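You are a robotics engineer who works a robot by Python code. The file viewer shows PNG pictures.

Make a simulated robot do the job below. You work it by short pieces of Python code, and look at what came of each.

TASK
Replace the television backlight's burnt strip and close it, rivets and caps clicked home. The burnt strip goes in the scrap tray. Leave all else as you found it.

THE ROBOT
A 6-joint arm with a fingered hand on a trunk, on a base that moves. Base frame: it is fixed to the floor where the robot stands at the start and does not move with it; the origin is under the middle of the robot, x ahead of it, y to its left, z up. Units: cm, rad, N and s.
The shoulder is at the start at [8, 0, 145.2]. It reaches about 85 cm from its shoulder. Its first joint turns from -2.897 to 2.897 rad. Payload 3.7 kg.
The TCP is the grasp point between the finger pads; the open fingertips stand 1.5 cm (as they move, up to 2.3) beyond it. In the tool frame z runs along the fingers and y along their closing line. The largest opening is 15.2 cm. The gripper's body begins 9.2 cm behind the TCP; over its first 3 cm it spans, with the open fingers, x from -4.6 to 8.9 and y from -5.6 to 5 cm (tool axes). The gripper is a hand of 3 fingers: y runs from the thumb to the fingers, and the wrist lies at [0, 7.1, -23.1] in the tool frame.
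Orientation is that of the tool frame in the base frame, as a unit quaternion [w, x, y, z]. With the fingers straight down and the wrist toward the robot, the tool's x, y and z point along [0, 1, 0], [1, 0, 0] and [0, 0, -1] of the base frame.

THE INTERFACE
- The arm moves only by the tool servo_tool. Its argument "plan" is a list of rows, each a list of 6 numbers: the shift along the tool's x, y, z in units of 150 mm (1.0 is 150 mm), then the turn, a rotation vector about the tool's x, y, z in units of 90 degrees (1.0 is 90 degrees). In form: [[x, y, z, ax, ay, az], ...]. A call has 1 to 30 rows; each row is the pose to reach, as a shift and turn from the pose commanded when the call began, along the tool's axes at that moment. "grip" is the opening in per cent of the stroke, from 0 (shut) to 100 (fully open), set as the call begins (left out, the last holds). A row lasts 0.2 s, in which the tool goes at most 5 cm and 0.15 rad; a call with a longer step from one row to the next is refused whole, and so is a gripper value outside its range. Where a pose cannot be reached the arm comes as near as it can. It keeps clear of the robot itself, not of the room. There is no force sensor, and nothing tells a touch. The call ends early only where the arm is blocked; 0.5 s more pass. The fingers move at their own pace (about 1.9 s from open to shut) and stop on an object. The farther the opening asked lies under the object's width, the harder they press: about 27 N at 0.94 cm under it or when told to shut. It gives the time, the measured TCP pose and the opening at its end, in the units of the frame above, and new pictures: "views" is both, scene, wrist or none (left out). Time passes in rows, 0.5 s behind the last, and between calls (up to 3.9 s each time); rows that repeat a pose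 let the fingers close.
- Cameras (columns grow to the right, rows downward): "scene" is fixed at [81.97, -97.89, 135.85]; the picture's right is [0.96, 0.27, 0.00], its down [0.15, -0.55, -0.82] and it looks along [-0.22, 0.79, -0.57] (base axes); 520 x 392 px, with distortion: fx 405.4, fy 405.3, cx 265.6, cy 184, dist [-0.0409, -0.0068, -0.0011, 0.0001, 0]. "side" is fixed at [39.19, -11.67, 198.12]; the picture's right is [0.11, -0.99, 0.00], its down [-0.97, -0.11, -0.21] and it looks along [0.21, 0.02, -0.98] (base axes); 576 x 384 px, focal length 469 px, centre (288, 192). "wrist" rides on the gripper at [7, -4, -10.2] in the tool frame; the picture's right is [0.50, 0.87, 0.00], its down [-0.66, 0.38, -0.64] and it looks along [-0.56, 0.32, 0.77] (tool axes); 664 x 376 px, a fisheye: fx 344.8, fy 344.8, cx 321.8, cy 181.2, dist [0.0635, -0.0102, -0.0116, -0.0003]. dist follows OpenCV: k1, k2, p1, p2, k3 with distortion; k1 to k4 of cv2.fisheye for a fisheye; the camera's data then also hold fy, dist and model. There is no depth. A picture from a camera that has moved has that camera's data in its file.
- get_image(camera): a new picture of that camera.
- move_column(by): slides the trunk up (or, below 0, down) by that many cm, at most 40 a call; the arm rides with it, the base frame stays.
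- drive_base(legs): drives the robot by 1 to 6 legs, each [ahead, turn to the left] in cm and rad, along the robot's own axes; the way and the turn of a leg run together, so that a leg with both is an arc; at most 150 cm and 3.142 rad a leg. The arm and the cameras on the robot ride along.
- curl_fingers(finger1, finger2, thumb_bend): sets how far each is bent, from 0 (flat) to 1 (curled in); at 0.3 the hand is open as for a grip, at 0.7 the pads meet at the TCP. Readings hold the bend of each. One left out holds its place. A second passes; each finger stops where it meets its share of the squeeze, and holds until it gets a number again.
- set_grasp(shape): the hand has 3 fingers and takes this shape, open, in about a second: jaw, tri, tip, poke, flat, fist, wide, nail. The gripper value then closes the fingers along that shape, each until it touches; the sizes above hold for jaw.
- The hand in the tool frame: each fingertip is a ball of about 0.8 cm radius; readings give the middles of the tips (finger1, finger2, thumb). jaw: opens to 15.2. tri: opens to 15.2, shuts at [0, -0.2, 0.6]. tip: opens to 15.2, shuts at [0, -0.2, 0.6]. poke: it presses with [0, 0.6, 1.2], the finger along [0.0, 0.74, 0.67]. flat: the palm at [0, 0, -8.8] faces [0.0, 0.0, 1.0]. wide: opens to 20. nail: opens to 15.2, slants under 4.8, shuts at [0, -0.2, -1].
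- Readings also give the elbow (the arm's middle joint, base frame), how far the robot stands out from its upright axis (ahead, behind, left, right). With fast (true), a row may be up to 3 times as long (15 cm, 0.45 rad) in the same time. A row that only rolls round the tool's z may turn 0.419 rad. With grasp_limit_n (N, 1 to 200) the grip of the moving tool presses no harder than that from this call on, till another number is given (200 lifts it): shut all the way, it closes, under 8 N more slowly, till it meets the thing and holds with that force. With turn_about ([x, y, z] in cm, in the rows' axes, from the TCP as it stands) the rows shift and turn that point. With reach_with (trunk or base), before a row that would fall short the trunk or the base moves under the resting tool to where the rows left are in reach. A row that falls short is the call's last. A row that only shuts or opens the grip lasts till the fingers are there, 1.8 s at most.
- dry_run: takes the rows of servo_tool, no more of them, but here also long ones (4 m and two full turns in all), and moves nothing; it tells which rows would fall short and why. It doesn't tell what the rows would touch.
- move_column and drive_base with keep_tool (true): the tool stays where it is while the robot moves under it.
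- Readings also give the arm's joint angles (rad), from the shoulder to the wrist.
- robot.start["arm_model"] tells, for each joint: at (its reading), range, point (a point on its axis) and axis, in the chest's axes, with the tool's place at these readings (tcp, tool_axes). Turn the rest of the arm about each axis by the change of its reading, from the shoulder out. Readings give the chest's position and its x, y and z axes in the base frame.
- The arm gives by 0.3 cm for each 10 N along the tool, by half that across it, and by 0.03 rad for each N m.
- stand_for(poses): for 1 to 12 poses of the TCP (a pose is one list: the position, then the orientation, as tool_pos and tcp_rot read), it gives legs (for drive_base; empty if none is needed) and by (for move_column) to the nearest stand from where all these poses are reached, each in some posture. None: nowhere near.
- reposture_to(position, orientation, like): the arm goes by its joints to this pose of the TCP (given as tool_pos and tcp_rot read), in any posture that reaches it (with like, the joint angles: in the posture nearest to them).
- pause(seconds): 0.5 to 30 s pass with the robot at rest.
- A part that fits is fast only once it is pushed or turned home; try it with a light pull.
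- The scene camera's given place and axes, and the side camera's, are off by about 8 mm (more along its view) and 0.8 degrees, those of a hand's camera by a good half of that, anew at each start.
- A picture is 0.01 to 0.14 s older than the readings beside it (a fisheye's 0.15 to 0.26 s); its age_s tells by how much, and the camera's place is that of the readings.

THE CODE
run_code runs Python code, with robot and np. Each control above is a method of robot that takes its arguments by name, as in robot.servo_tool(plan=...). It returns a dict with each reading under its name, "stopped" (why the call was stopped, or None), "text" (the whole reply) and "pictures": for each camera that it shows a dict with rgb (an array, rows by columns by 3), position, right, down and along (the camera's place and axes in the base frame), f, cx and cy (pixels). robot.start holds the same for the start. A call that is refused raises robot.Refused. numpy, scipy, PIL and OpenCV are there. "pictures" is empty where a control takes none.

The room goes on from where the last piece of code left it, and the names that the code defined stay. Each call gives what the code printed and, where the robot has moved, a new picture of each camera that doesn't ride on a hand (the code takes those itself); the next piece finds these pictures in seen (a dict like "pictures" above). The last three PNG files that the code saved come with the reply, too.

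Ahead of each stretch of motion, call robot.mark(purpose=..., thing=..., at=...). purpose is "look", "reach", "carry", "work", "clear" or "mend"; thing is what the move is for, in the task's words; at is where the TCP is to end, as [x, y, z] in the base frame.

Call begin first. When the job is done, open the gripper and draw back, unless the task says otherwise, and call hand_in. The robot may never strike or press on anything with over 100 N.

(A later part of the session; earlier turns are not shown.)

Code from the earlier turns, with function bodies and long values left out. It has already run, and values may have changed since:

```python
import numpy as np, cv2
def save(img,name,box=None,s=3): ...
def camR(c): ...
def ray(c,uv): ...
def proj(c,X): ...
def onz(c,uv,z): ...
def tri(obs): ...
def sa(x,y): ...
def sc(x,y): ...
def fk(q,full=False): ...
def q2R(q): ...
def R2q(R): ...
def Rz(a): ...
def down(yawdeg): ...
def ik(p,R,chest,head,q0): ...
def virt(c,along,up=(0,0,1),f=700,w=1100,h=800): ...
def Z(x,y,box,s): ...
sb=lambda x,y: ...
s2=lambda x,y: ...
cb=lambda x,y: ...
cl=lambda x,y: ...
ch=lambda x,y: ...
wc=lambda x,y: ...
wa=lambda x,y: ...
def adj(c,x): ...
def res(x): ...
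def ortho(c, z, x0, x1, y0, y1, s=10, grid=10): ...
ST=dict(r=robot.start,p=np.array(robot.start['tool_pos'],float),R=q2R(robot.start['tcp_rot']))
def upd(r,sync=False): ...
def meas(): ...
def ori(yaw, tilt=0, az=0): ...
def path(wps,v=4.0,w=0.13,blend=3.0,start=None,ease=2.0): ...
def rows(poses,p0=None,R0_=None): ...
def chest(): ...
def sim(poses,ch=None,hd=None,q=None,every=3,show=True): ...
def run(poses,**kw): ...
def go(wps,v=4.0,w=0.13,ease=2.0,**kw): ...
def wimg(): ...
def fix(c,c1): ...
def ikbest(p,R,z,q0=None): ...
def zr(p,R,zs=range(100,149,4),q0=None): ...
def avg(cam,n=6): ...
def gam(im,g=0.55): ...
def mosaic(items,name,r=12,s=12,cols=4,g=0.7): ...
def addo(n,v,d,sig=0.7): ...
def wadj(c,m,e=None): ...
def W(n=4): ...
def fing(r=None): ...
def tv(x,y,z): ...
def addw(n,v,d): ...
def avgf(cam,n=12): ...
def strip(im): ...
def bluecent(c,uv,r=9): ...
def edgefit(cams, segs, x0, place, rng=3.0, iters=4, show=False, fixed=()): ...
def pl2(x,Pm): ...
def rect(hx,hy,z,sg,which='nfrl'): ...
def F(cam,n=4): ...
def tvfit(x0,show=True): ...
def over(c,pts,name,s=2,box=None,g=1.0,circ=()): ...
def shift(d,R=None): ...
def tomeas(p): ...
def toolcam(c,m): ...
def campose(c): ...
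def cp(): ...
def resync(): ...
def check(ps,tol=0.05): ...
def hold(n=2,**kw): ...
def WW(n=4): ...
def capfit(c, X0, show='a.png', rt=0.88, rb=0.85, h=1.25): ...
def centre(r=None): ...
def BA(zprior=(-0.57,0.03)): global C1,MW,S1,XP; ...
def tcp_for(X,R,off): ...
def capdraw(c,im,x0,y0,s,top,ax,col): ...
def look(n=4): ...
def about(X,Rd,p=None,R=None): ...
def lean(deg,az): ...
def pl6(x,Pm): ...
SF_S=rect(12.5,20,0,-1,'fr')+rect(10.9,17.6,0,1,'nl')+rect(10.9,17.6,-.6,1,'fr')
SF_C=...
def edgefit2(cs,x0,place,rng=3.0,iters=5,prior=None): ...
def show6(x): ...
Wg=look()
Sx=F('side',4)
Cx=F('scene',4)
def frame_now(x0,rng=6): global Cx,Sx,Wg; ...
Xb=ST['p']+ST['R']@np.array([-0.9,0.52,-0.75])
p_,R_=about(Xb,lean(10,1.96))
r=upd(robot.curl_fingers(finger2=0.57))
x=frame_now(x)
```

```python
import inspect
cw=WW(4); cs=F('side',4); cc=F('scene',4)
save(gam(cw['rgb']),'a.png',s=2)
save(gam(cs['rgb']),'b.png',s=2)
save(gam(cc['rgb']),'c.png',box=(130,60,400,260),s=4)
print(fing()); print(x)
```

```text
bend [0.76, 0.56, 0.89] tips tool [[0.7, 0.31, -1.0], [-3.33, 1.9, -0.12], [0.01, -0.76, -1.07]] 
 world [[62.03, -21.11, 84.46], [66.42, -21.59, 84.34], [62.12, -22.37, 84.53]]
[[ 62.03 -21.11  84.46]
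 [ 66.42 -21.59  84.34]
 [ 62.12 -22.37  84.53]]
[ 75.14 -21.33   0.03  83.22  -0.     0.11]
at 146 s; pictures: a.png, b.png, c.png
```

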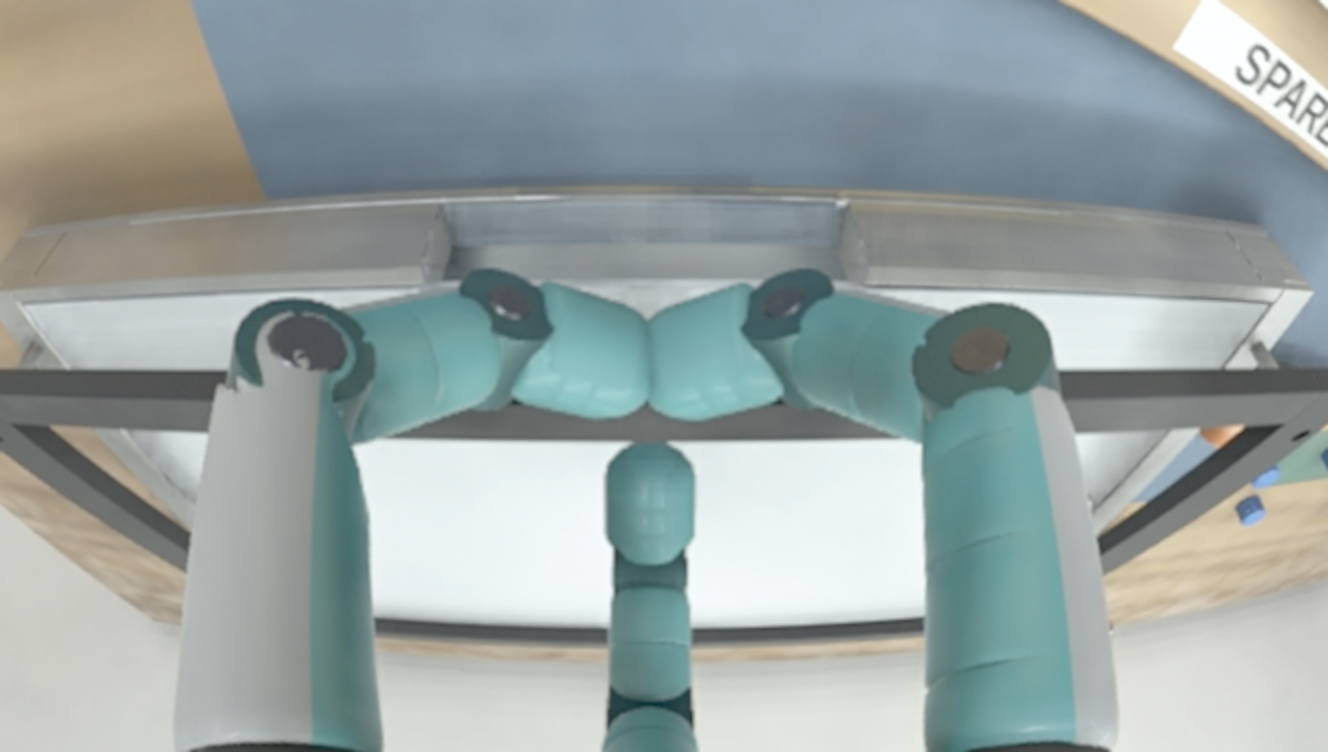

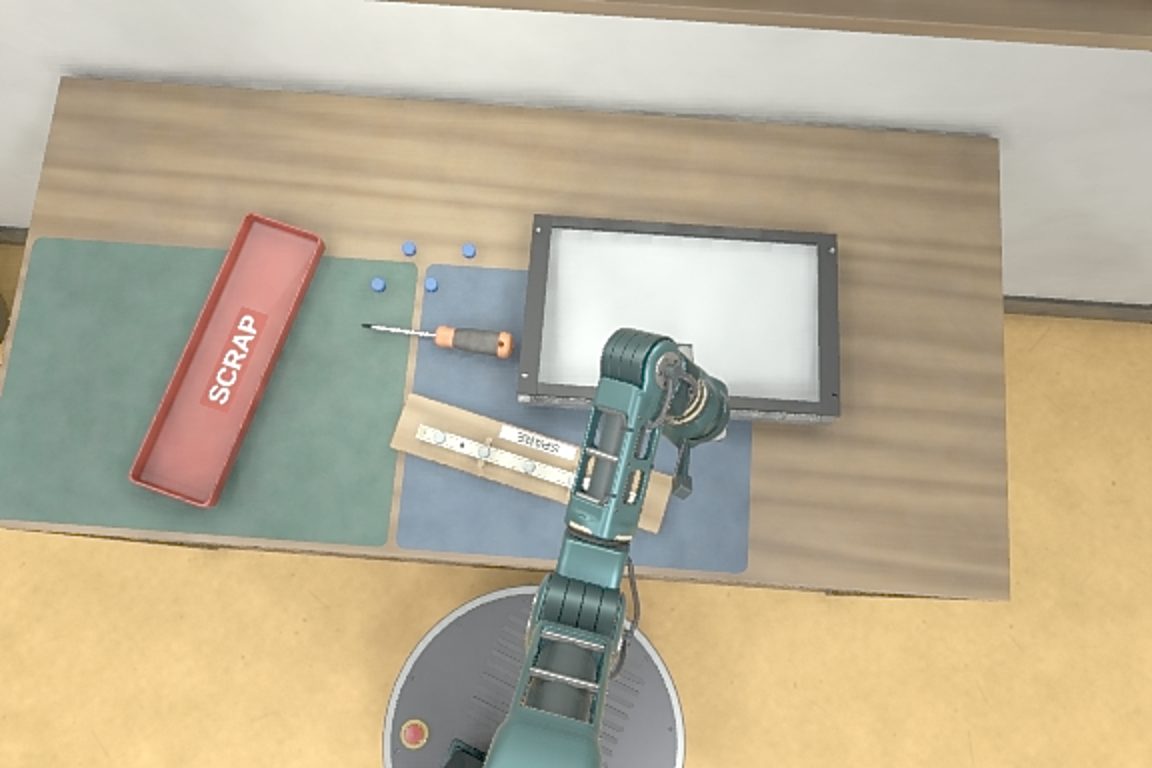

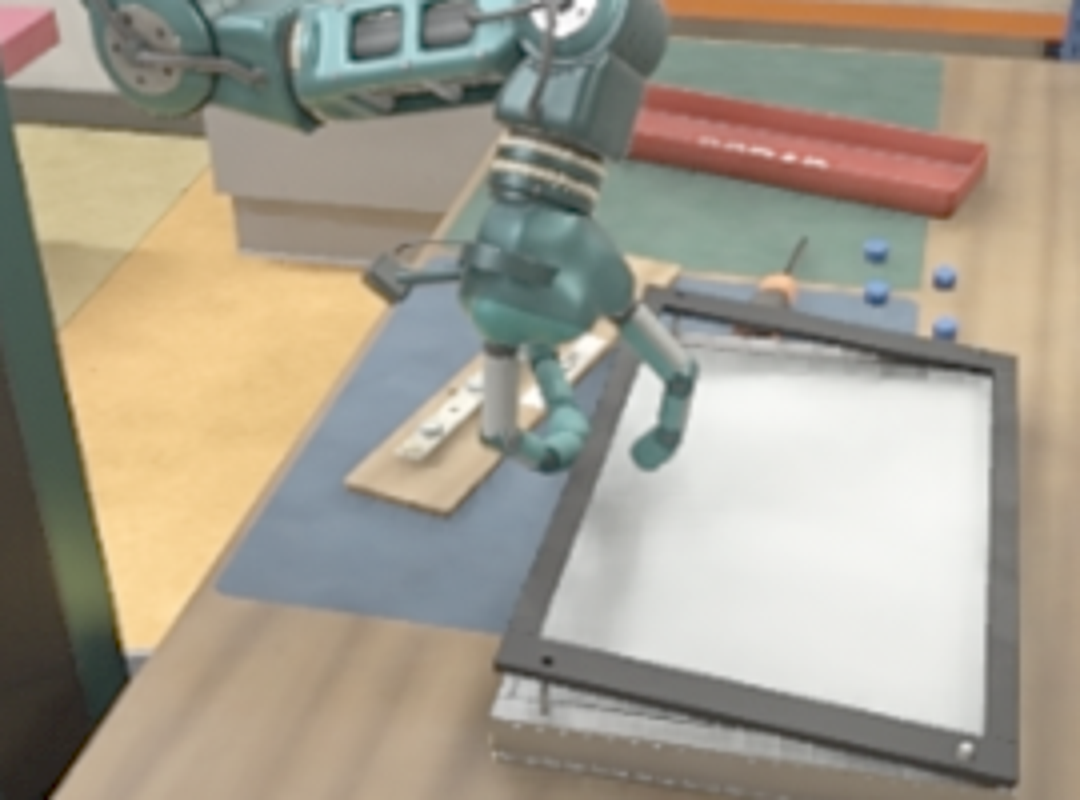

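```python
r=robot.pause(seconds=0.5); upd(r); fing()
print(r['text'])
```

```text
bend [0.76, 0.56, 0.89] tips tool [[0.7, 0.31, -1.0], [-3.33, 1.9, -0.12], [0.01, -0.76, -1.07]] 
 world [[62.03, -21.11, 84.46], [66.42, -21.59, 84.34], [62.12, -22.37, 84.53]]
time_s: 146.4
tool_pos: [62.67, -21.7, 83.55]
tcp_rot: [0.084, 0.241, 0.967, 0.025]
finger_gap: 0.0
shape: fingers
bend: [0.76, 0.56, 0.89]
fingertips: [[0.7, 0.31, -1.0], [-3.33, 1.9, -0.12], [0.01, -0.76, -1.07]]
joint angles: [-0.197, 0.379, 0.0, 1.445, -0.649, -1.859, -1.351]
elbow: [36.15, -11.82, 103.59]
trunk travel left (down, up): [-70.2, 13.8]
robot x, y, heading: [12.87, -7.24, -0.334]
stands out: [58.9, 26.8, 30.4, 30.4]
chest position: [12.69, -6.99, 134.06]
chest axes: [[0.9431, -0.3325, 0.0007], [0.3325, 0.9431, 0.0002], [-0.0008, 0.0, 1.0]]
at 146 s; pictures: scene, side
```

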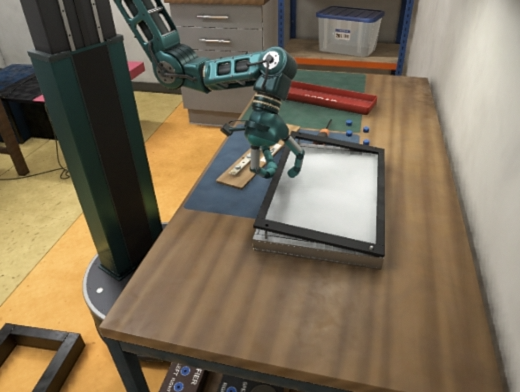

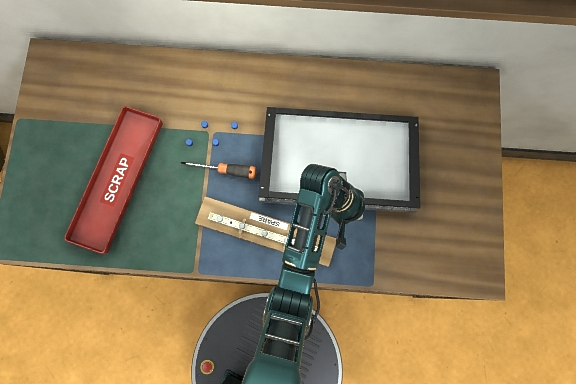

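```python
am=robot.start['arm_model']
print(am if len(str(am))<3000 else str(am)[:3000])
for yaw in (62,122,182,2):
  for ln in (0,5,10,15,20,25):
    R=lean(ln,182)@down(yaw) if lean(ln,182).shape==(3,3) else None
    print(yaw,ln,np.round(R[:,2],2),end=' ')
    zr(np.array([63.3,-21.7,84.0]),R)
```

```text
{'at': [1.10881, 0.39828, 0.0, 1.31982, -0.67701, -1.97746, -1.30271], 'range': [[-2.86234, 2.86234], [-1.15192, 2.16421], [0.0, 0.0], [0.03491, 2.56563], [-2.86234, 2.86234], [-2.00713, 0.95993], [-3.00197, 3.00197]], 'point': [[8.0, 0.02, 9.83], [8.0, 0.02, 0.01], [9.77, -3.54, -9.43], [15.34, -14.73, -30.09], [19.26, -22.6, -32.33], [27.11, -38.36, -29.72], [22.61, -38.36, -35.08]], 'axis': [[0.0, -0.0001, -1.0], [-0.8951, -0.4458, 0.0001], [0.0, 0.0, 0.0], [-0.8951, -0.4458, 0.0001], [0.441, -0.8854, 0.1468], [-0.7387, -0.2651, 0.6197], [-0.6426, -0.0003, -0.7662]], 'slides': [False, False, False, False, False, False, False], 'tcp': [20.04, -38.36, -52.78], 'tool_axes': [[-0.0004, 1.0, -0.0001], [1.0, 0.0004, 0.0002], [0.0002, -0.0001, -1.0]]}
62 0 [ 0.  0. -1.] [ 63.3 -21.7  84. ] z 132 144 q [-0.21  0.54  1.27 -0.71 -1.98 -1.44] [-0.21  0.63  0.62 -0.64 -1.55 -1.09] elbow [ 41. -12. 104.]
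62 5 [-0.09 -0.   -1.  ] [ 63.3 -21.7  84. ] z 132 140 q [-0.22  0.61  1.12 -0.73 -1.99 -1.45] [-0.22  0.66  0.71 -0.66 -1.72 -1.21] elbow [ 42. -12. 106.]
62 10 [-0.17 -0.01 -0.98] [ 63.3 -21.7  84. ] z 132 136 q [-0.23  0.68  0.96 -0.74 -1.99 -1.44] [-0.23  0.72  0.74 -0.7  -1.86 -1.31] elbow [ 44. -12. 108.]
62 15 [-0.26 -0.01 -0.97] [ 63.3 -21.7  84. ] z 132 132 q [-0.23  0.78  0.73 -0.74 -1.97 -1.41] [-0.23  0.78  0.73 -0.74 -1.97 -1.41] elbow [ 47. -12. 110.]
62 20 [-0.34 -0.01 -0.94] [ 63.3 -21.7  84. ] none
62 25 [-0.42 -0.01 -0.91] [ 63.3 -21.7  84. ] none
122 0 [ 0.  0. -1.] [ 63.3 -21.7  84. ] z 116 148 q [-0.19  0.55  1.92 -0.54 -1.92 -2.62] [-0.19  0.37  0.94 -0.66 -0.92 -1.97] elbow [ 41. -13.  89.]
122 5 [-0.09 -0.   -1.  ] [ 63.3 -21.7  84. ] z 116 148 q [-0.19  0.6   1.84 -0.57 -1.95 -2.65] [-0.2   0.45  0.8  -0.66 -0.95 -1.99] elbow [ 42. -13.  90.]
122 10 [-0.17 -0.01 -0.98] [ 63.3 -21.7  84. ] z 116 148 q [-0.2   0.64  1.74 -0.6  -1.98 -2.68] [-0.2   0.56  0.59 -0.69 -0.96 -1.97] elbow [ 43. -13.  91.]
122 15 [-0.26 -0.01 -0.97] [ 63.3 -21.7  84. ] z 116 144 q [-0.21  0.69  1.64 -0.62 -2.   -2.7 ] [-0.21  0.57  0.75 -0.62 -1.16 -2.13] elbow [ 44. -13.  92.]
122 20 [-0.34 -0.01 -0.94] [ 63.3 -21.7  84. ] z 120 144 q [-0.22  0.67  1.48 -0.62 -1.93 -2.65] [-0.22  0.73  0.41 -0.66 -1.09 -2.06] elbow [ 44. -13.  95.]
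122 25 [-0.42 -0.01 -0.91] [ 63.3 -21.7  84. ] z 120 140 q [-0.22  0.72  1.36 -0.64 -1.94 -2.66] [-0.22  0.74  0.54 -0.62 -1.28 -2.2 ] elbow [ 45. -13.  97.]
182 0 [ 0.  0. -1.] [ 63.3 -21.7  84. ] none
182 5 [-0.09 -0.   -1.  ] [ 63.3 -21.7  84. ] none
182 10 [-0.17 -0.01 -0.98] [ 63.3 -21.7  84. ] none
182 15 [-0.26 -0.01 -0.97] [ 63.3 -21.7  84. ] none
182 20 [-0.34 -0.01 -0.94] [ 63.3 -21.7  84. ] none
182 25 [-0.42 -0.01 -0.91] [ 63.3 -21.7  84. ] none
2 0 [ 0.  0. -1.] [ 63.3 -21.7  84. ] none
2 5 [-0.09 -0.   -1.  ] [ 63.3 -21.7  84. ] none
2 10 [-0.17 -0.01 -0.98] [ 63.3 -21.7  84. ] none
2 15 [-0.26 -0.01 -0.97] [ 63.3 -21.7  84. ] none
2 20 [-0.34 -0.01 -0.94] [ 63.3 -21.7  84. ] none
2 25 [-0.42 -0.01 -0.91] [ 63.3 -21.7  84. ] none
at 146 s; pictures: none, as the robot has not moved
```

```python
robot.mark(purpose="mend",thing="frame",at=[62.7,-21.7,83.5])
r=robot.curl_fingers(finger2=0.3); upd(r); fing()
r=robot.pause(seconds=0.5); upd(r); fing()
```

```text
bend [0.76, 0.41, 0.63] tips tool [[0.7, 0.31, -1.0], [-5.55, 3.27, 0.67], [0.03, -0.9, -1.15]] 
 world [[62.03, -21.11, 84.46], [69.12, -21.42, 84.01], [62.03, -22.49, 84.6]]
bend [0.76, 0.35, 0.63] tips tool [[0.7, 0.31, -1.0], [-6.5, 3.64, 0.7], [0.03, -0.9, -1.15]] 
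 world [[62.03, -21.12, 84.46], [70.13, -21.55, 84.16], [62.03, -22.5, 84.6]]
at 148 s; pictures: scene, side
```

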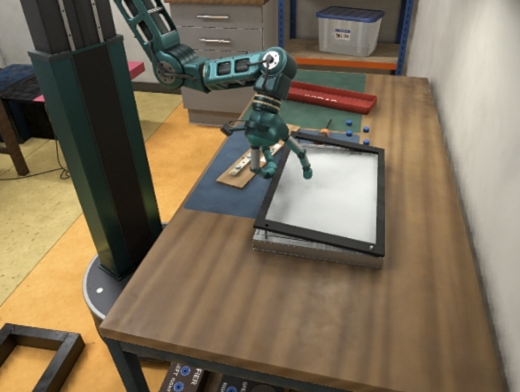

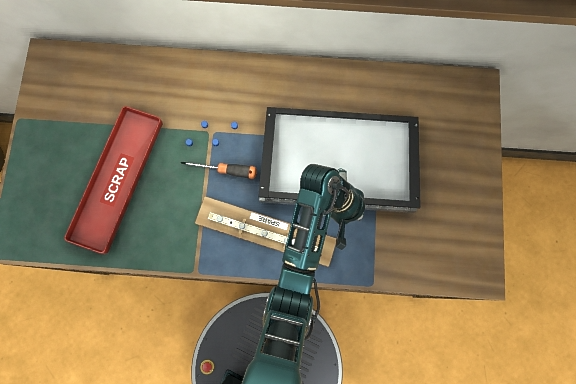

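```python
r=robot.curl_fingers(finger2=0.58); upd(r); fing()
r=robot.pause(seconds=1.0); upd(r); fing()
x=frame_now(x)
```

```text
bend [0.76, 0.55, 0.63] tips tool [[0.7, 0.31, -1.0], [-3.09, 1.8, 0.66], [-0.01, -0.86, -1.1]] 
 world [[62.03, -21.12, 84.47], [66.3, -21.57, 83.53], [62.09, -22.48, 84.57]]
bend [0.76, 0.57, 0.89] tips tool [[0.7, 0.31, -1.0], [-2.87, 1.62, 0.53], [-0.01, -0.86, -1.1]] 
 world [[62.03, -21.12, 84.47], [66.01, -21.62, 83.61], [62.09, -22.48, 84.57]]
n [276, 308] med 0.24
xy [ 75.14 -21.32] z 83.23 yaw 1.97 roll -0.09 pitch 6.25
holes [[84.41, -1.79, 82.11], [85.74, -40.17, 82.17], [64.54, -2.48, 84.29], [65.87, -40.85, 84.35]]
at 151 s; pictures: scene, side, a.png, b.png
```

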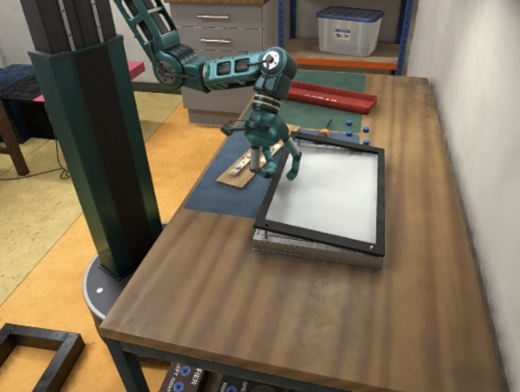

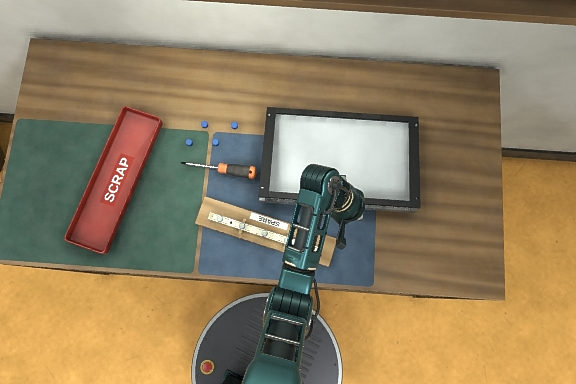

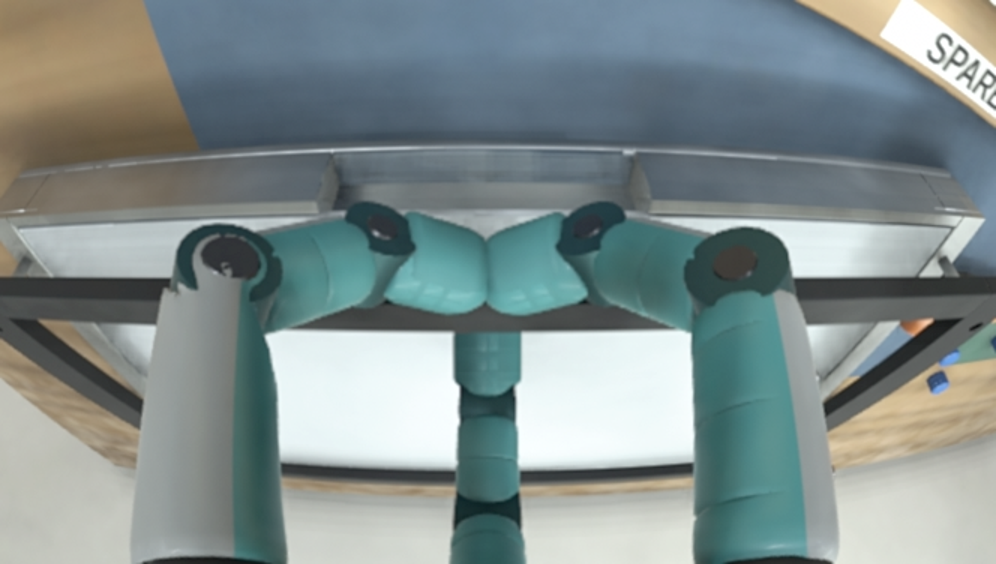

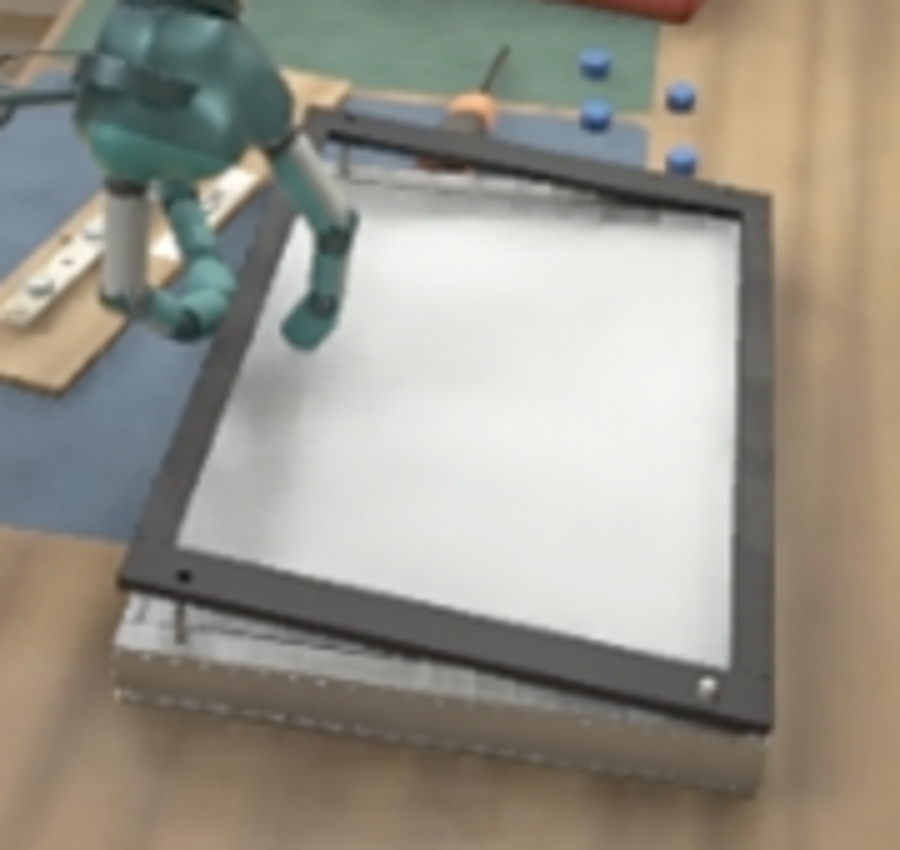

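```python
robot.mark(purpose="reach",thing="frame",at=[62.6,-21.7,83.5])
r=robot.curl_fingers(finger2=0.61); upd(r); fing()
X=np.array([62.70,-21.75,84.5])+(ST['p']-np.array(r['tool_pos']))
w=[about(X,lean(d,182)) for d in (6,12)]
print(w[-1]); sim(path(w,v=1.0,w=0.03))
go(w,v=1.0,w=0.03); fing()
x=frame_now(x)
```

```text
bend [0.76, 0.61, 0.9] tips tool [[0.7, 0.31, -1.0], [-2.2, 1.34, 0.64], [-0.01, -0.86, -1.1]] 
 world [[62.03, -21.12, 84.47], [65.31, -21.56, 83.38], [62.09, -22.48, 84.57]]
(array([ 62.69, -21.7 ,  83.46]), array([[-0.88,  0.47, -0.03],
       [ 0.47,  0.88, -0.  ],
       [ 0.03, -0.02, -1.  ]]))
0 [ 62.9 -21.7  83.4] q [-0.2   0.39  1.42 -0.65 -1.86 -1.35] e0.00 dq0.02 el [ 36. -12. 104.] wr [ 62. -16. 107.]
3 [ 62.8 -21.7  83.4] q [-0.21  0.45  1.33 -0.67 -1.89 -1.37] e0.00 dq0.04 el [ 38. -12. 105.] wr [ 64. -16. 107.]
6 [ 62.7 -21.7  83.5] q [-0.21  0.52  1.2  -0.69 -1.92 -1.39] e0.00 dq0.04 el [ 40. -12. 106.] wr [ 66. -15. 106.]
8 [ 62.7 -21.7  83.5] q [-0.22  0.54  1.16 -0.7  -1.93 -1.39] e0.00 dq0.01 el [ 41. -12. 107.] wr [ 67. -15. 106.]
t 153.5 at [ 62.39 -21.63  83.48] err [-0.3   0.07  0.02] rot 0.004 gap 0.0 q [-0.21  0.53  1.18 -0.7  -1.93 -1.4 ]
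bend [0.76, 0.61, 0.9] tips tool [[0.7, 0.31, -1.0], [-2.2, 1.34, 0.64], [-0.01, -0.86, -1.1]] 
 world [[61.95, -21.03, 84.5], [64.94, -21.47, 82.75], [62.03, -22.4, 84.59]]
n [273, 306] med 0.23
xy [ 75.14 -21.33] z 83.16 yaw 1.99 roll -0.08 pitch 5.96
holes [[84.41, -1.79, 82.1], [85.75, -40.17, 82.15], [64.53, -2.48, 84.18], [65.87, -40.86, 84.23]]
at 154 s; pictures: scene, side, a.png, b.png
```

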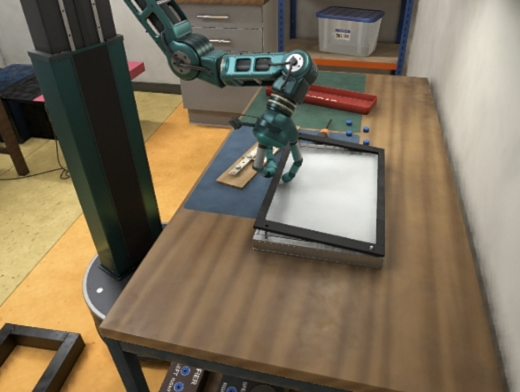

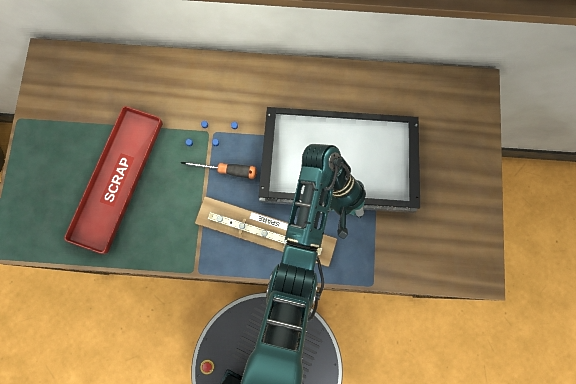

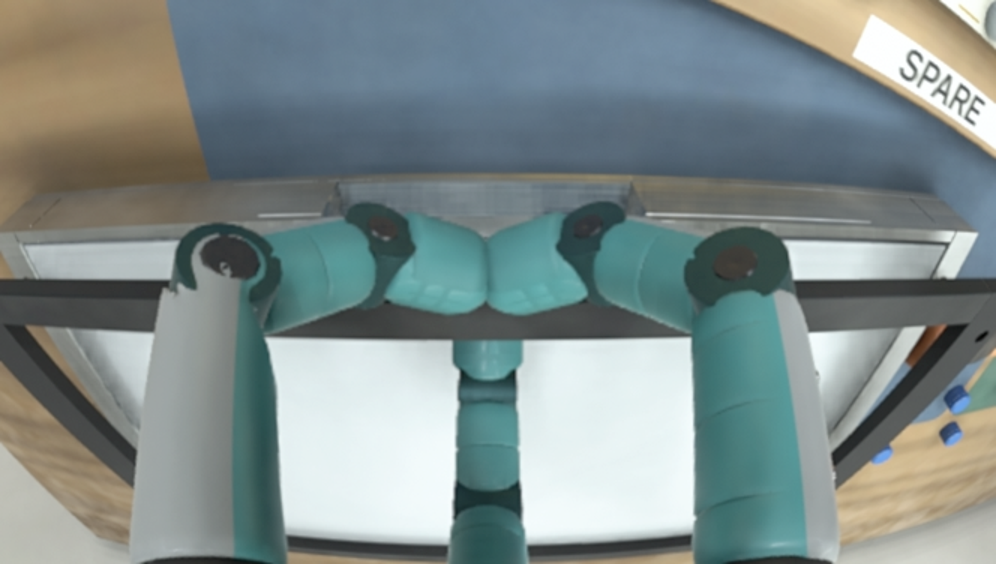

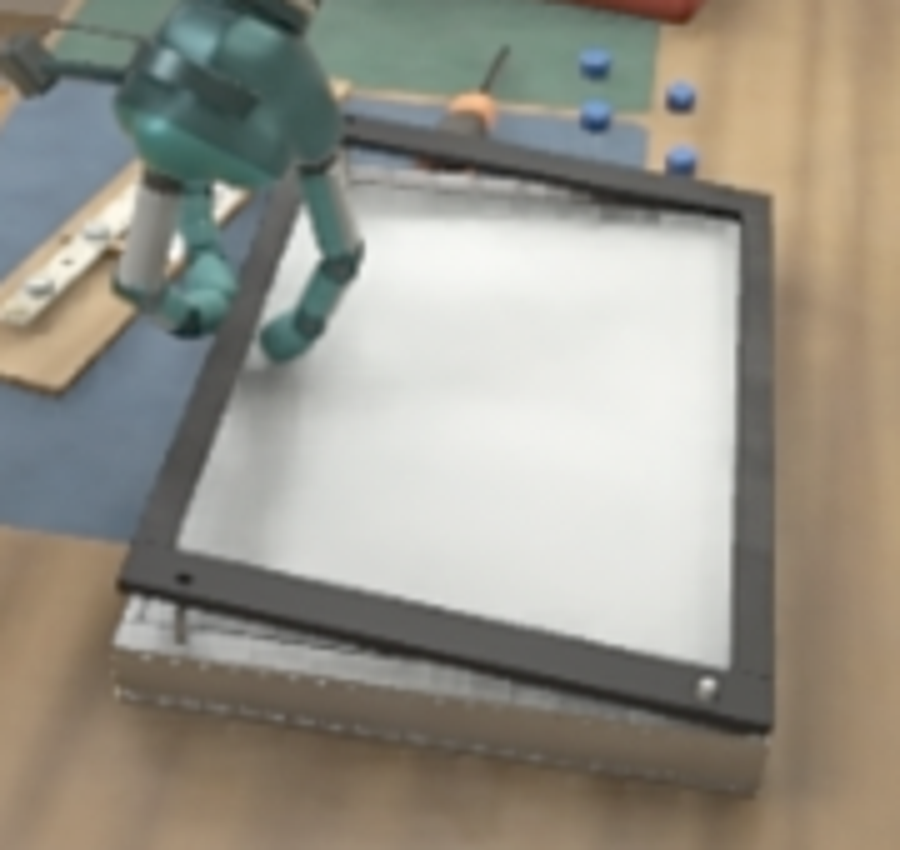

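```python
r=robot.curl_fingers(finger2=0.70); upd(r); fing()
r=robot.pause(seconds=0.5); upd(r); fing(); print(r['tool_pos'],ST['p'],r['chest_axes'])
x=frame_now(x)
```

```text
bend [0.75, 0.65, 0.91] tips tool [[0.7, 0.31, -1.0], [-1.32, 0.72, 0.99], [-0.01, -0.86, -1.1]] 
 world [[62.04, -21.05, 84.39], [63.95, -21.63, 82.33], [62.12, -22.42, 84.48]]
bend [0.75, 0.65, 0.91] tips tool [[0.59, 0.46, -0.98], [-1.32, 0.72, 0.99], [-0.01, -0.86, -1.1]] 
 world [[62.22, -20.96, 84.36], [63.96, -21.62, 82.33], [62.13, -22.41, 84.48]]
Traceback (most recent call last):
  File "code96", line 3, in <module>
    r=robot.pause(seconds=0.5); upd(r); fing(); print(r['tool_pos'],ST['p'],r['chest_axes'])
                                                                            ~^^^^^^^^^^^^^^
KeyError: 'chest_axes'
at 156 s; pictures: scene, side
```

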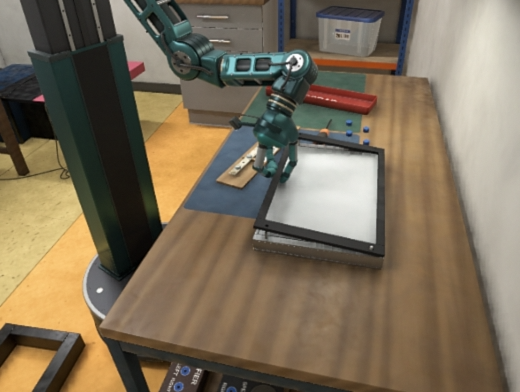

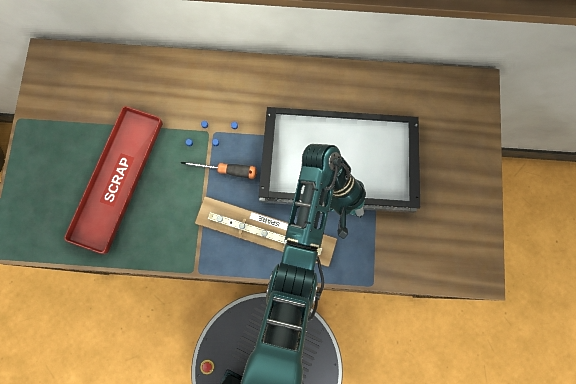

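```python
print(r['tool_pos'],ST['p'],r['chest axes'])
x=frame_now(x)
```

```text
[62.49, -21.64, 83.37] [ 62.69 -21.7   83.46] [[0.9431, -0.3325, 0.0006], [0.3325, 0.9431, 0.0002], [-0.0006, 0.0, 1.0]]
n [275, 307] med 0.24
xy [ 75.14 -21.32] z 83.16 yaw 1.98 roll -0.08 pitch 5.98
holes [[84.41, -1.79, 82.09], [85.75, -40.17, 82.15], [64.53, -2.48, 84.18], [65.87, -40.86, 84.23]]
at 156 s; pictures: scene, side, a.png, b.png
```

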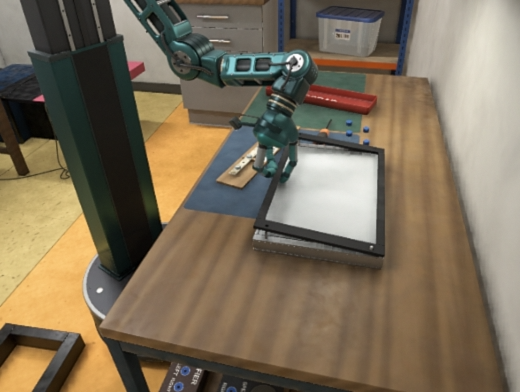

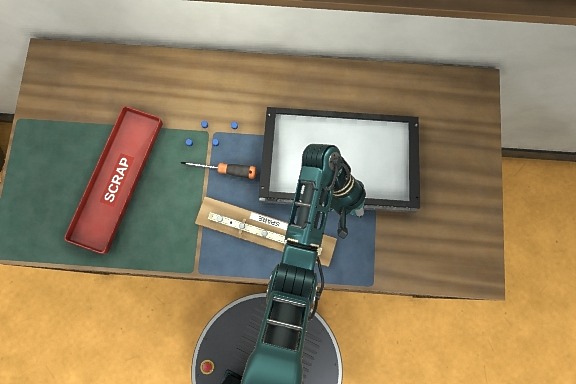

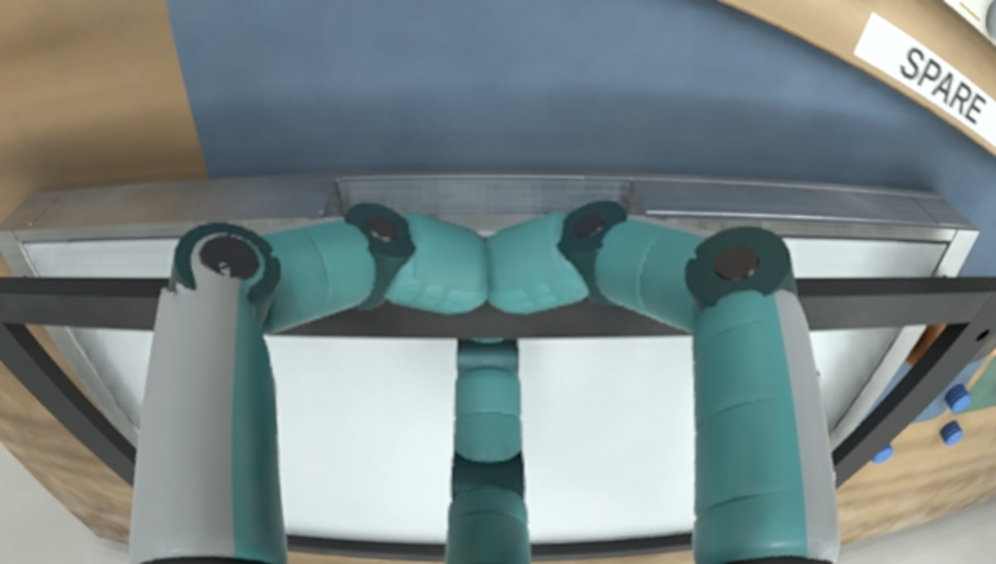

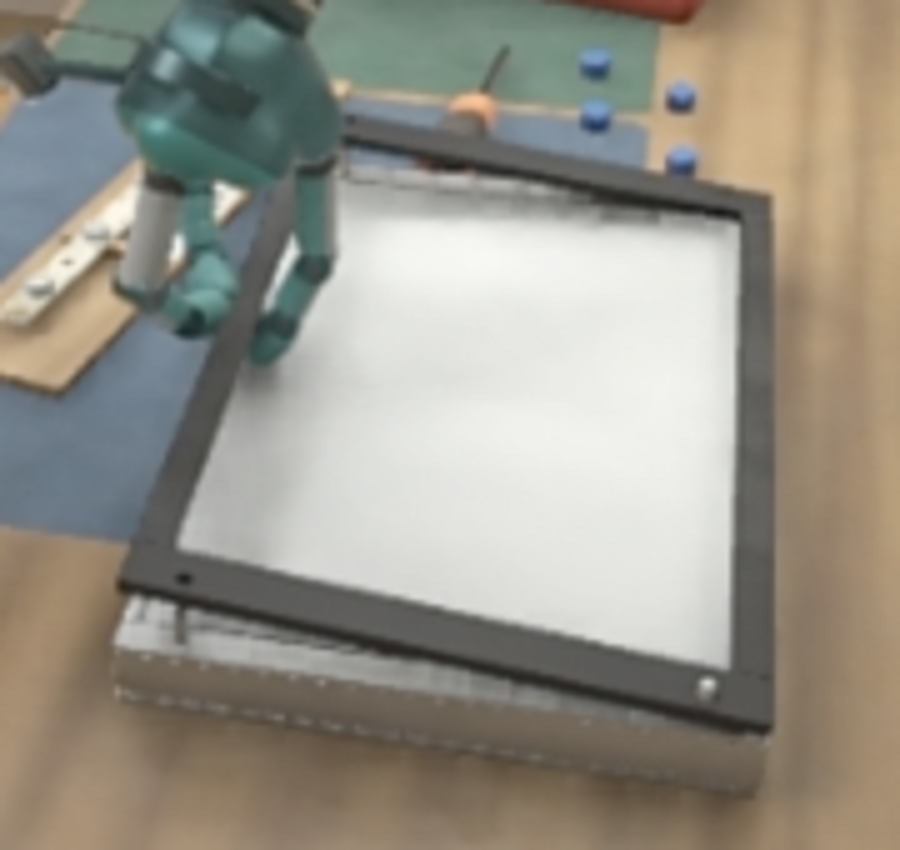

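```python
robot.mark(purpose="carry",thing="frame",at=[62.3,-21.7,83.4])
ax=np.array([np.cos(np.radians(2)),np.sin(np.radians(2)),0])
X=np.array([63.45,-21.7,84.1])+(ST['p']-meas()[0] if isinstance(meas(),tuple) else ST['p']-np.array(r['tool_pos']))
def step(d,dx,dz=0):
    p,R=about(X,lean(d,2)); return (p+ax*dx+[0,0,dz],R)
w=[step(0.5,-0.3),step(7,-0.38)]
go(w,v=0.5,w=0.025); fing()
x=frame_now(x)
```

```text
t 157.6 at [ 62.34 -21.71  83.35] err [-0.06 -0.    0.  ] rot 0.006 gap 0.0 q [-0.2   0.43  1.35 -0.67 -1.9  -1.38]
bend [0.76, 0.64, 0.91] tips tool [[0.57, 0.31, -0.94], [-1.46, 0.8, 1.06], [-0.01, -0.86, -1.1]] 
 world [[61.9, -21.17, 84.26], [64.09, -21.68, 82.44], [61.86, -22.48, 84.41]]
n [281, 306] med 0.23
xy [ 75.04 -21.31] z 83.17 yaw 2.03 roll -0.06 pitch 6.02
holes [[84.3, -1.77, 82.1], [85.66, -40.15, 82.14], [64.42, -2.48, 84.19], [65.79, -40.85, 84.24]]
at 158 s; pictures: scene, side, a.png, b.png
```

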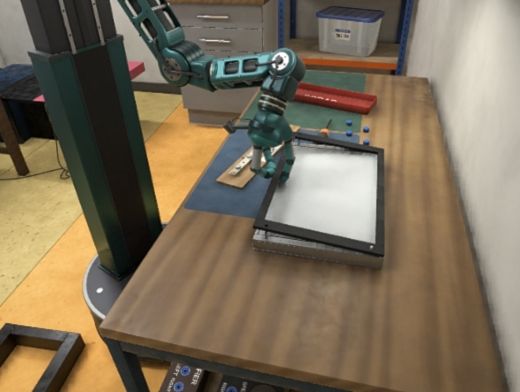

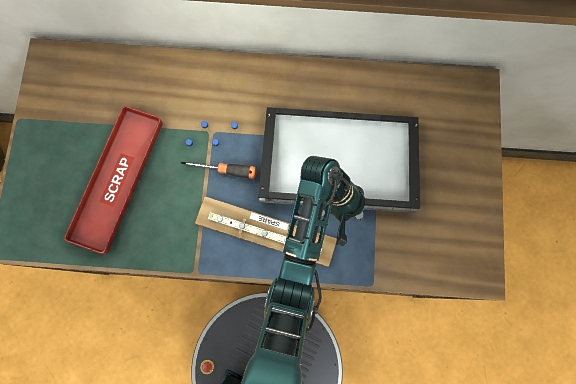

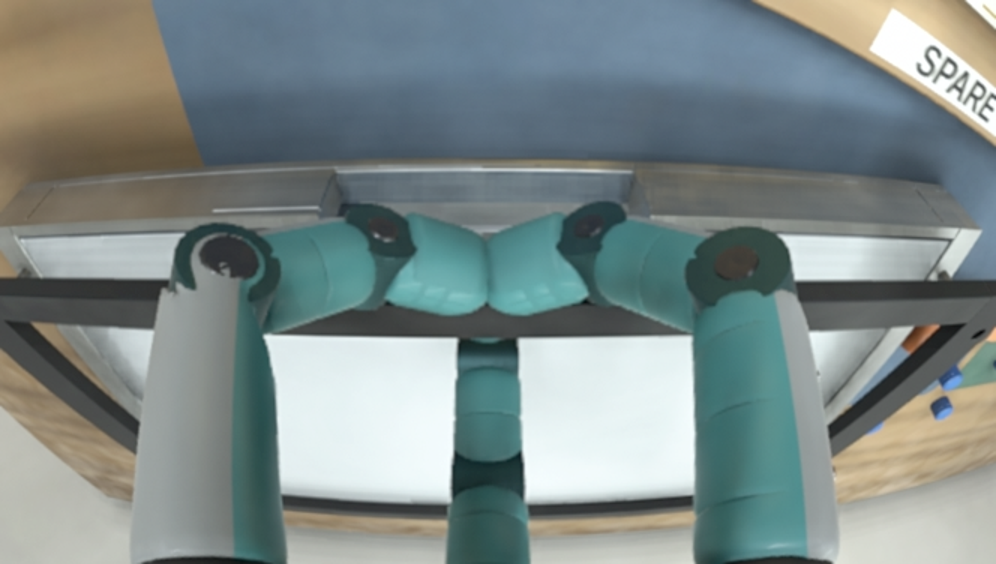

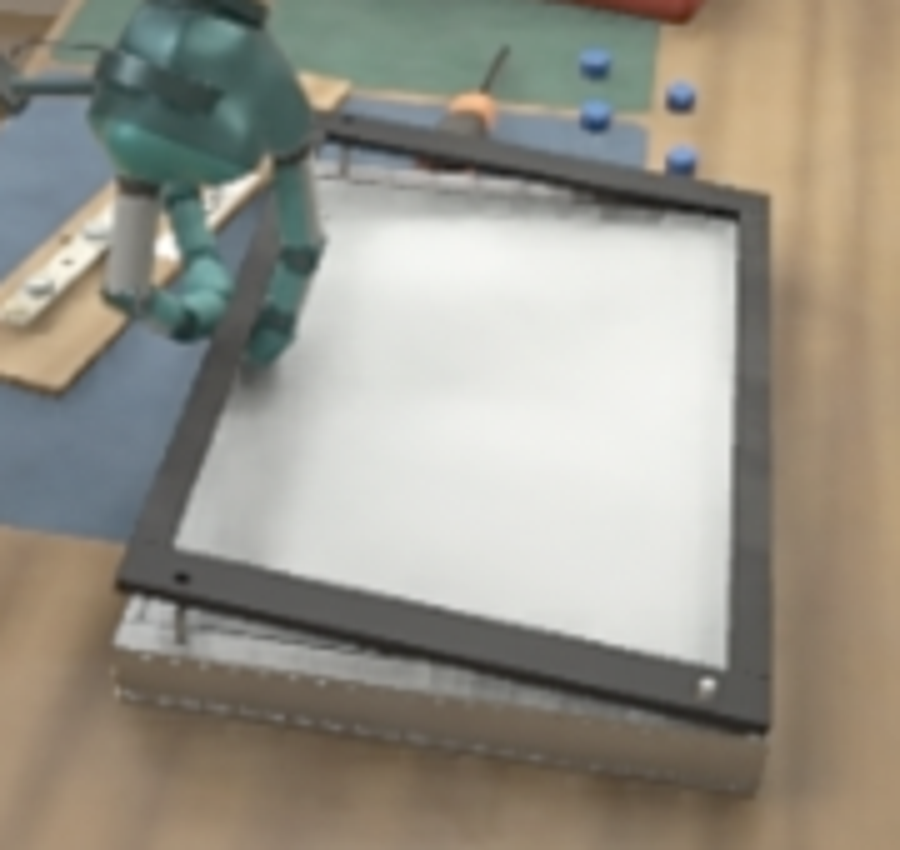

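```python
r=robot.curl_fingers(finger2=0.85); upd(r); fing()
r=robot.pause(seconds=0.5); upd(r); fing(); print(r['tool_pos'],ST['p'],r['chest axes'])
x=frame_now(x)
```

```text
bend [0.76, 0.65, 0.91] tips tool [[0.59, 0.38, -1.1], [-1.43, 0.78, 0.92], [-0.01, -0.86, -1.1]] 
 world [[61.9, -21.11, 84.42], [64.03, -21.69, 82.57], [61.85, -22.49, 84.41]]
bend [0.76, 0.65, 0.91] tips tool [[0.59, 0.38, -1.1], [-1.43, 0.78, 0.92], [-0.01, -0.86, -1.1]] 
 world [[61.9, -21.11, 84.42], [64.03, -21.69, 82.57], [61.85, -22.49, 84.41]]
[62.33, -21.72, 83.35] [ 62.4  -21.71  83.35] [[0.9431, -0.3324, -0.0004], [0.3324, 0.9431, -0.0002], [0.0005, 0.0001, 1.0]]
n [280, 306] med 0.24
xy [ 75.04 -21.31] z 83.20 yaw 2.03 roll -0.07 pitch 6.16
holes [[84.3, -1.77, 82.1], [85.66, -40.15, 82.15], [64.43, -2.48, 84.25], [65.79, -40.85, 84.3]]
at 160 s; pictures: scene, side, a.png, b.png
```

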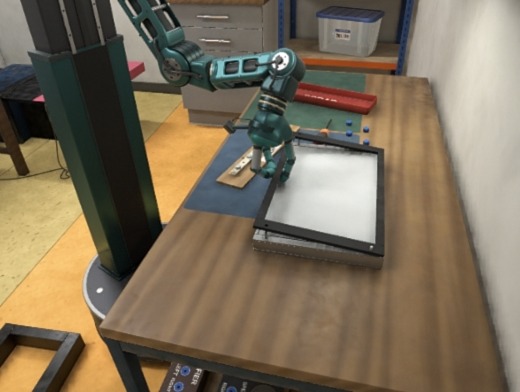

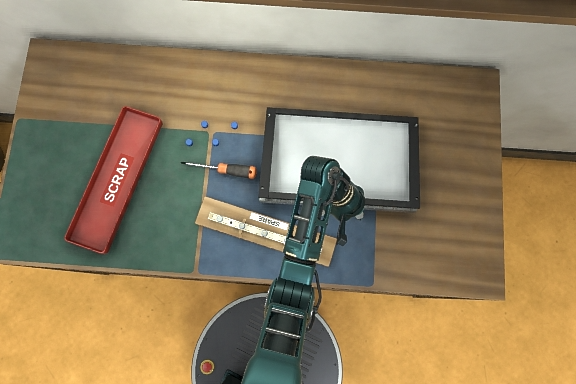

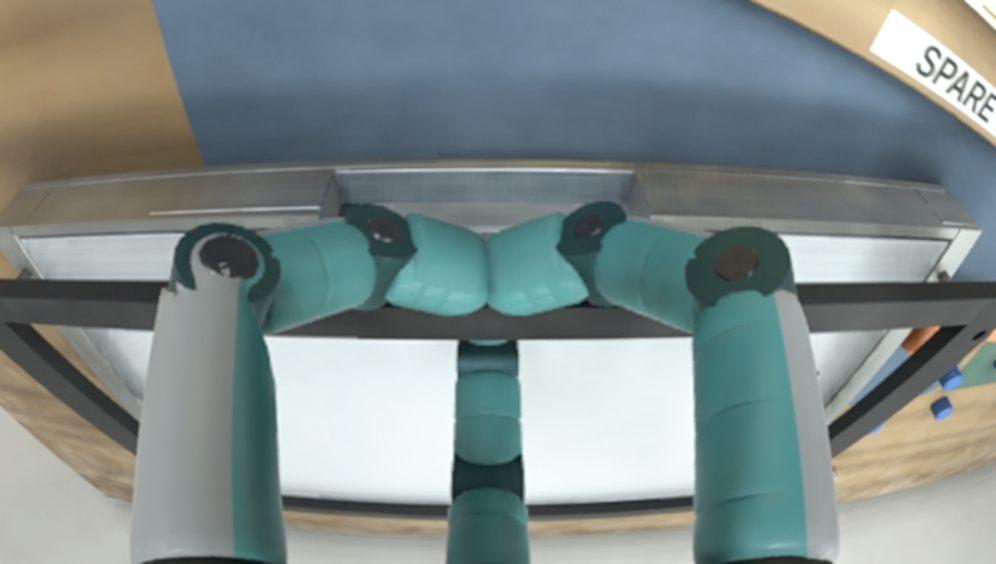

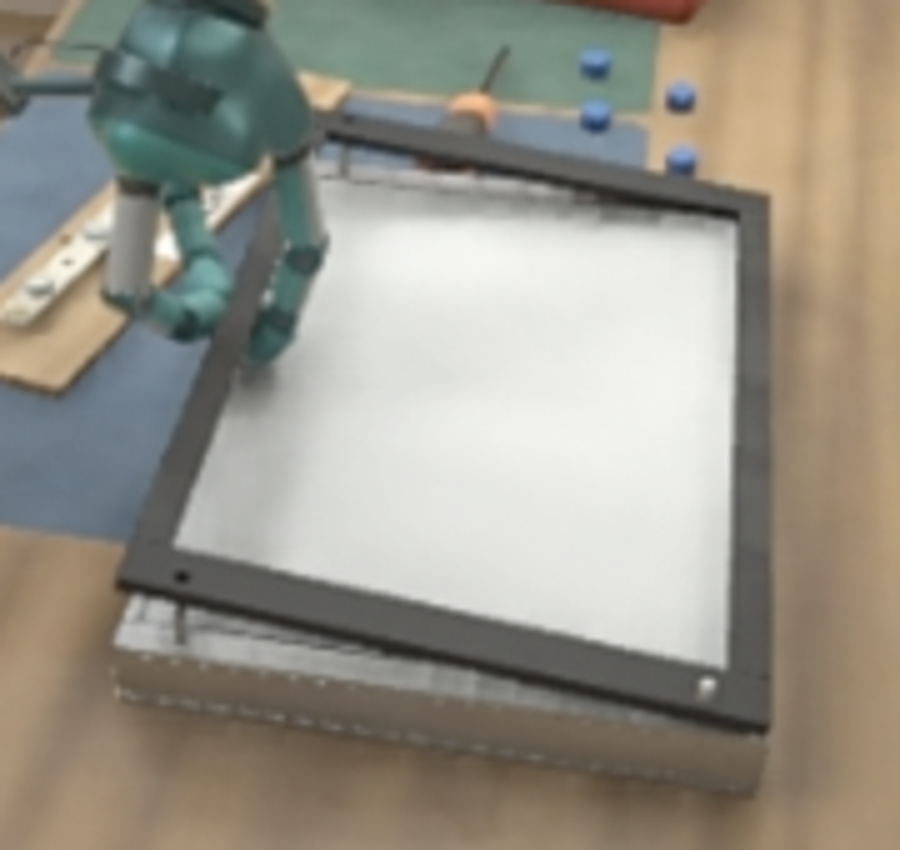

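```python
import cv2
from PIL import Image
cc=F('scene',10)
T=fing()
def frameX(x,u,v,w):
    # frame coords -> world
    from scipy.spatial.transform import Rotation as Ro
    R=Ro.from_euler('ZYX',[x[2],x[5],x[4]]).as_matrix()
    return np.array([x[0],x[1],x[3]])+R@np.array([u,v,w])
print([np.round(frameX(x,*q),2) for q in [(10,19.2,0),(-10,19.2,0),(-12.5,0,0),(-10.9,0,-0.6)]])
box=(232,140,292,190); s=18
im=gam(cc['rgb'],0.6)
im=np.array(Image.fromarray(np.uint8(np.clip(im,0,255))).crop(box).resize(((box[2]-box[0])*s,(box[3]-box[1])*s),Image.BICUBIC))
def P(X):
    uv=np.array(proj(cc,np.array(X))).ravel(); return (int((uv[0]+0.5-box[0])*s),int((uv[1]+0.5-box[1])*s))
q=[frameX(x,*a) for a in [(-12.5,0,0),(-10.9,0,0),(-10.9,0,-0.6),(-12.5,0,-0.6)]]
cv2.polylines(im,[np.array([P(a) for a in q])],True,(255,0,0),1)
for t in T:
    rr=abs(P(t+np.array(cc['right'])*0.8)[0]-P(t)[0]); cv2.circle(im,P(t),rr,(255,255,0),1)
Image.fromarray(im).save('a.png')
```

```text
bend [0.76, 0.65, 0.91] tips tool [[0.59, 0.38, -1.1], [-1.43, 0.78, 0.92], [-0.01, -0.86, -1.1]] 
 world [[61.9, -21.11, 84.42], [64.03, -21.69, 82.57], [61.85, -22.49, 84.41]]
[array([84.3 , -1.77, 82.1 ]), array([64.43, -2.48, 84.25]), array([ 62.62, -21.75,  84.54]), array([ 64.15, -21.7 ,  83.77])]
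at 160 s; pictures: a.png
```

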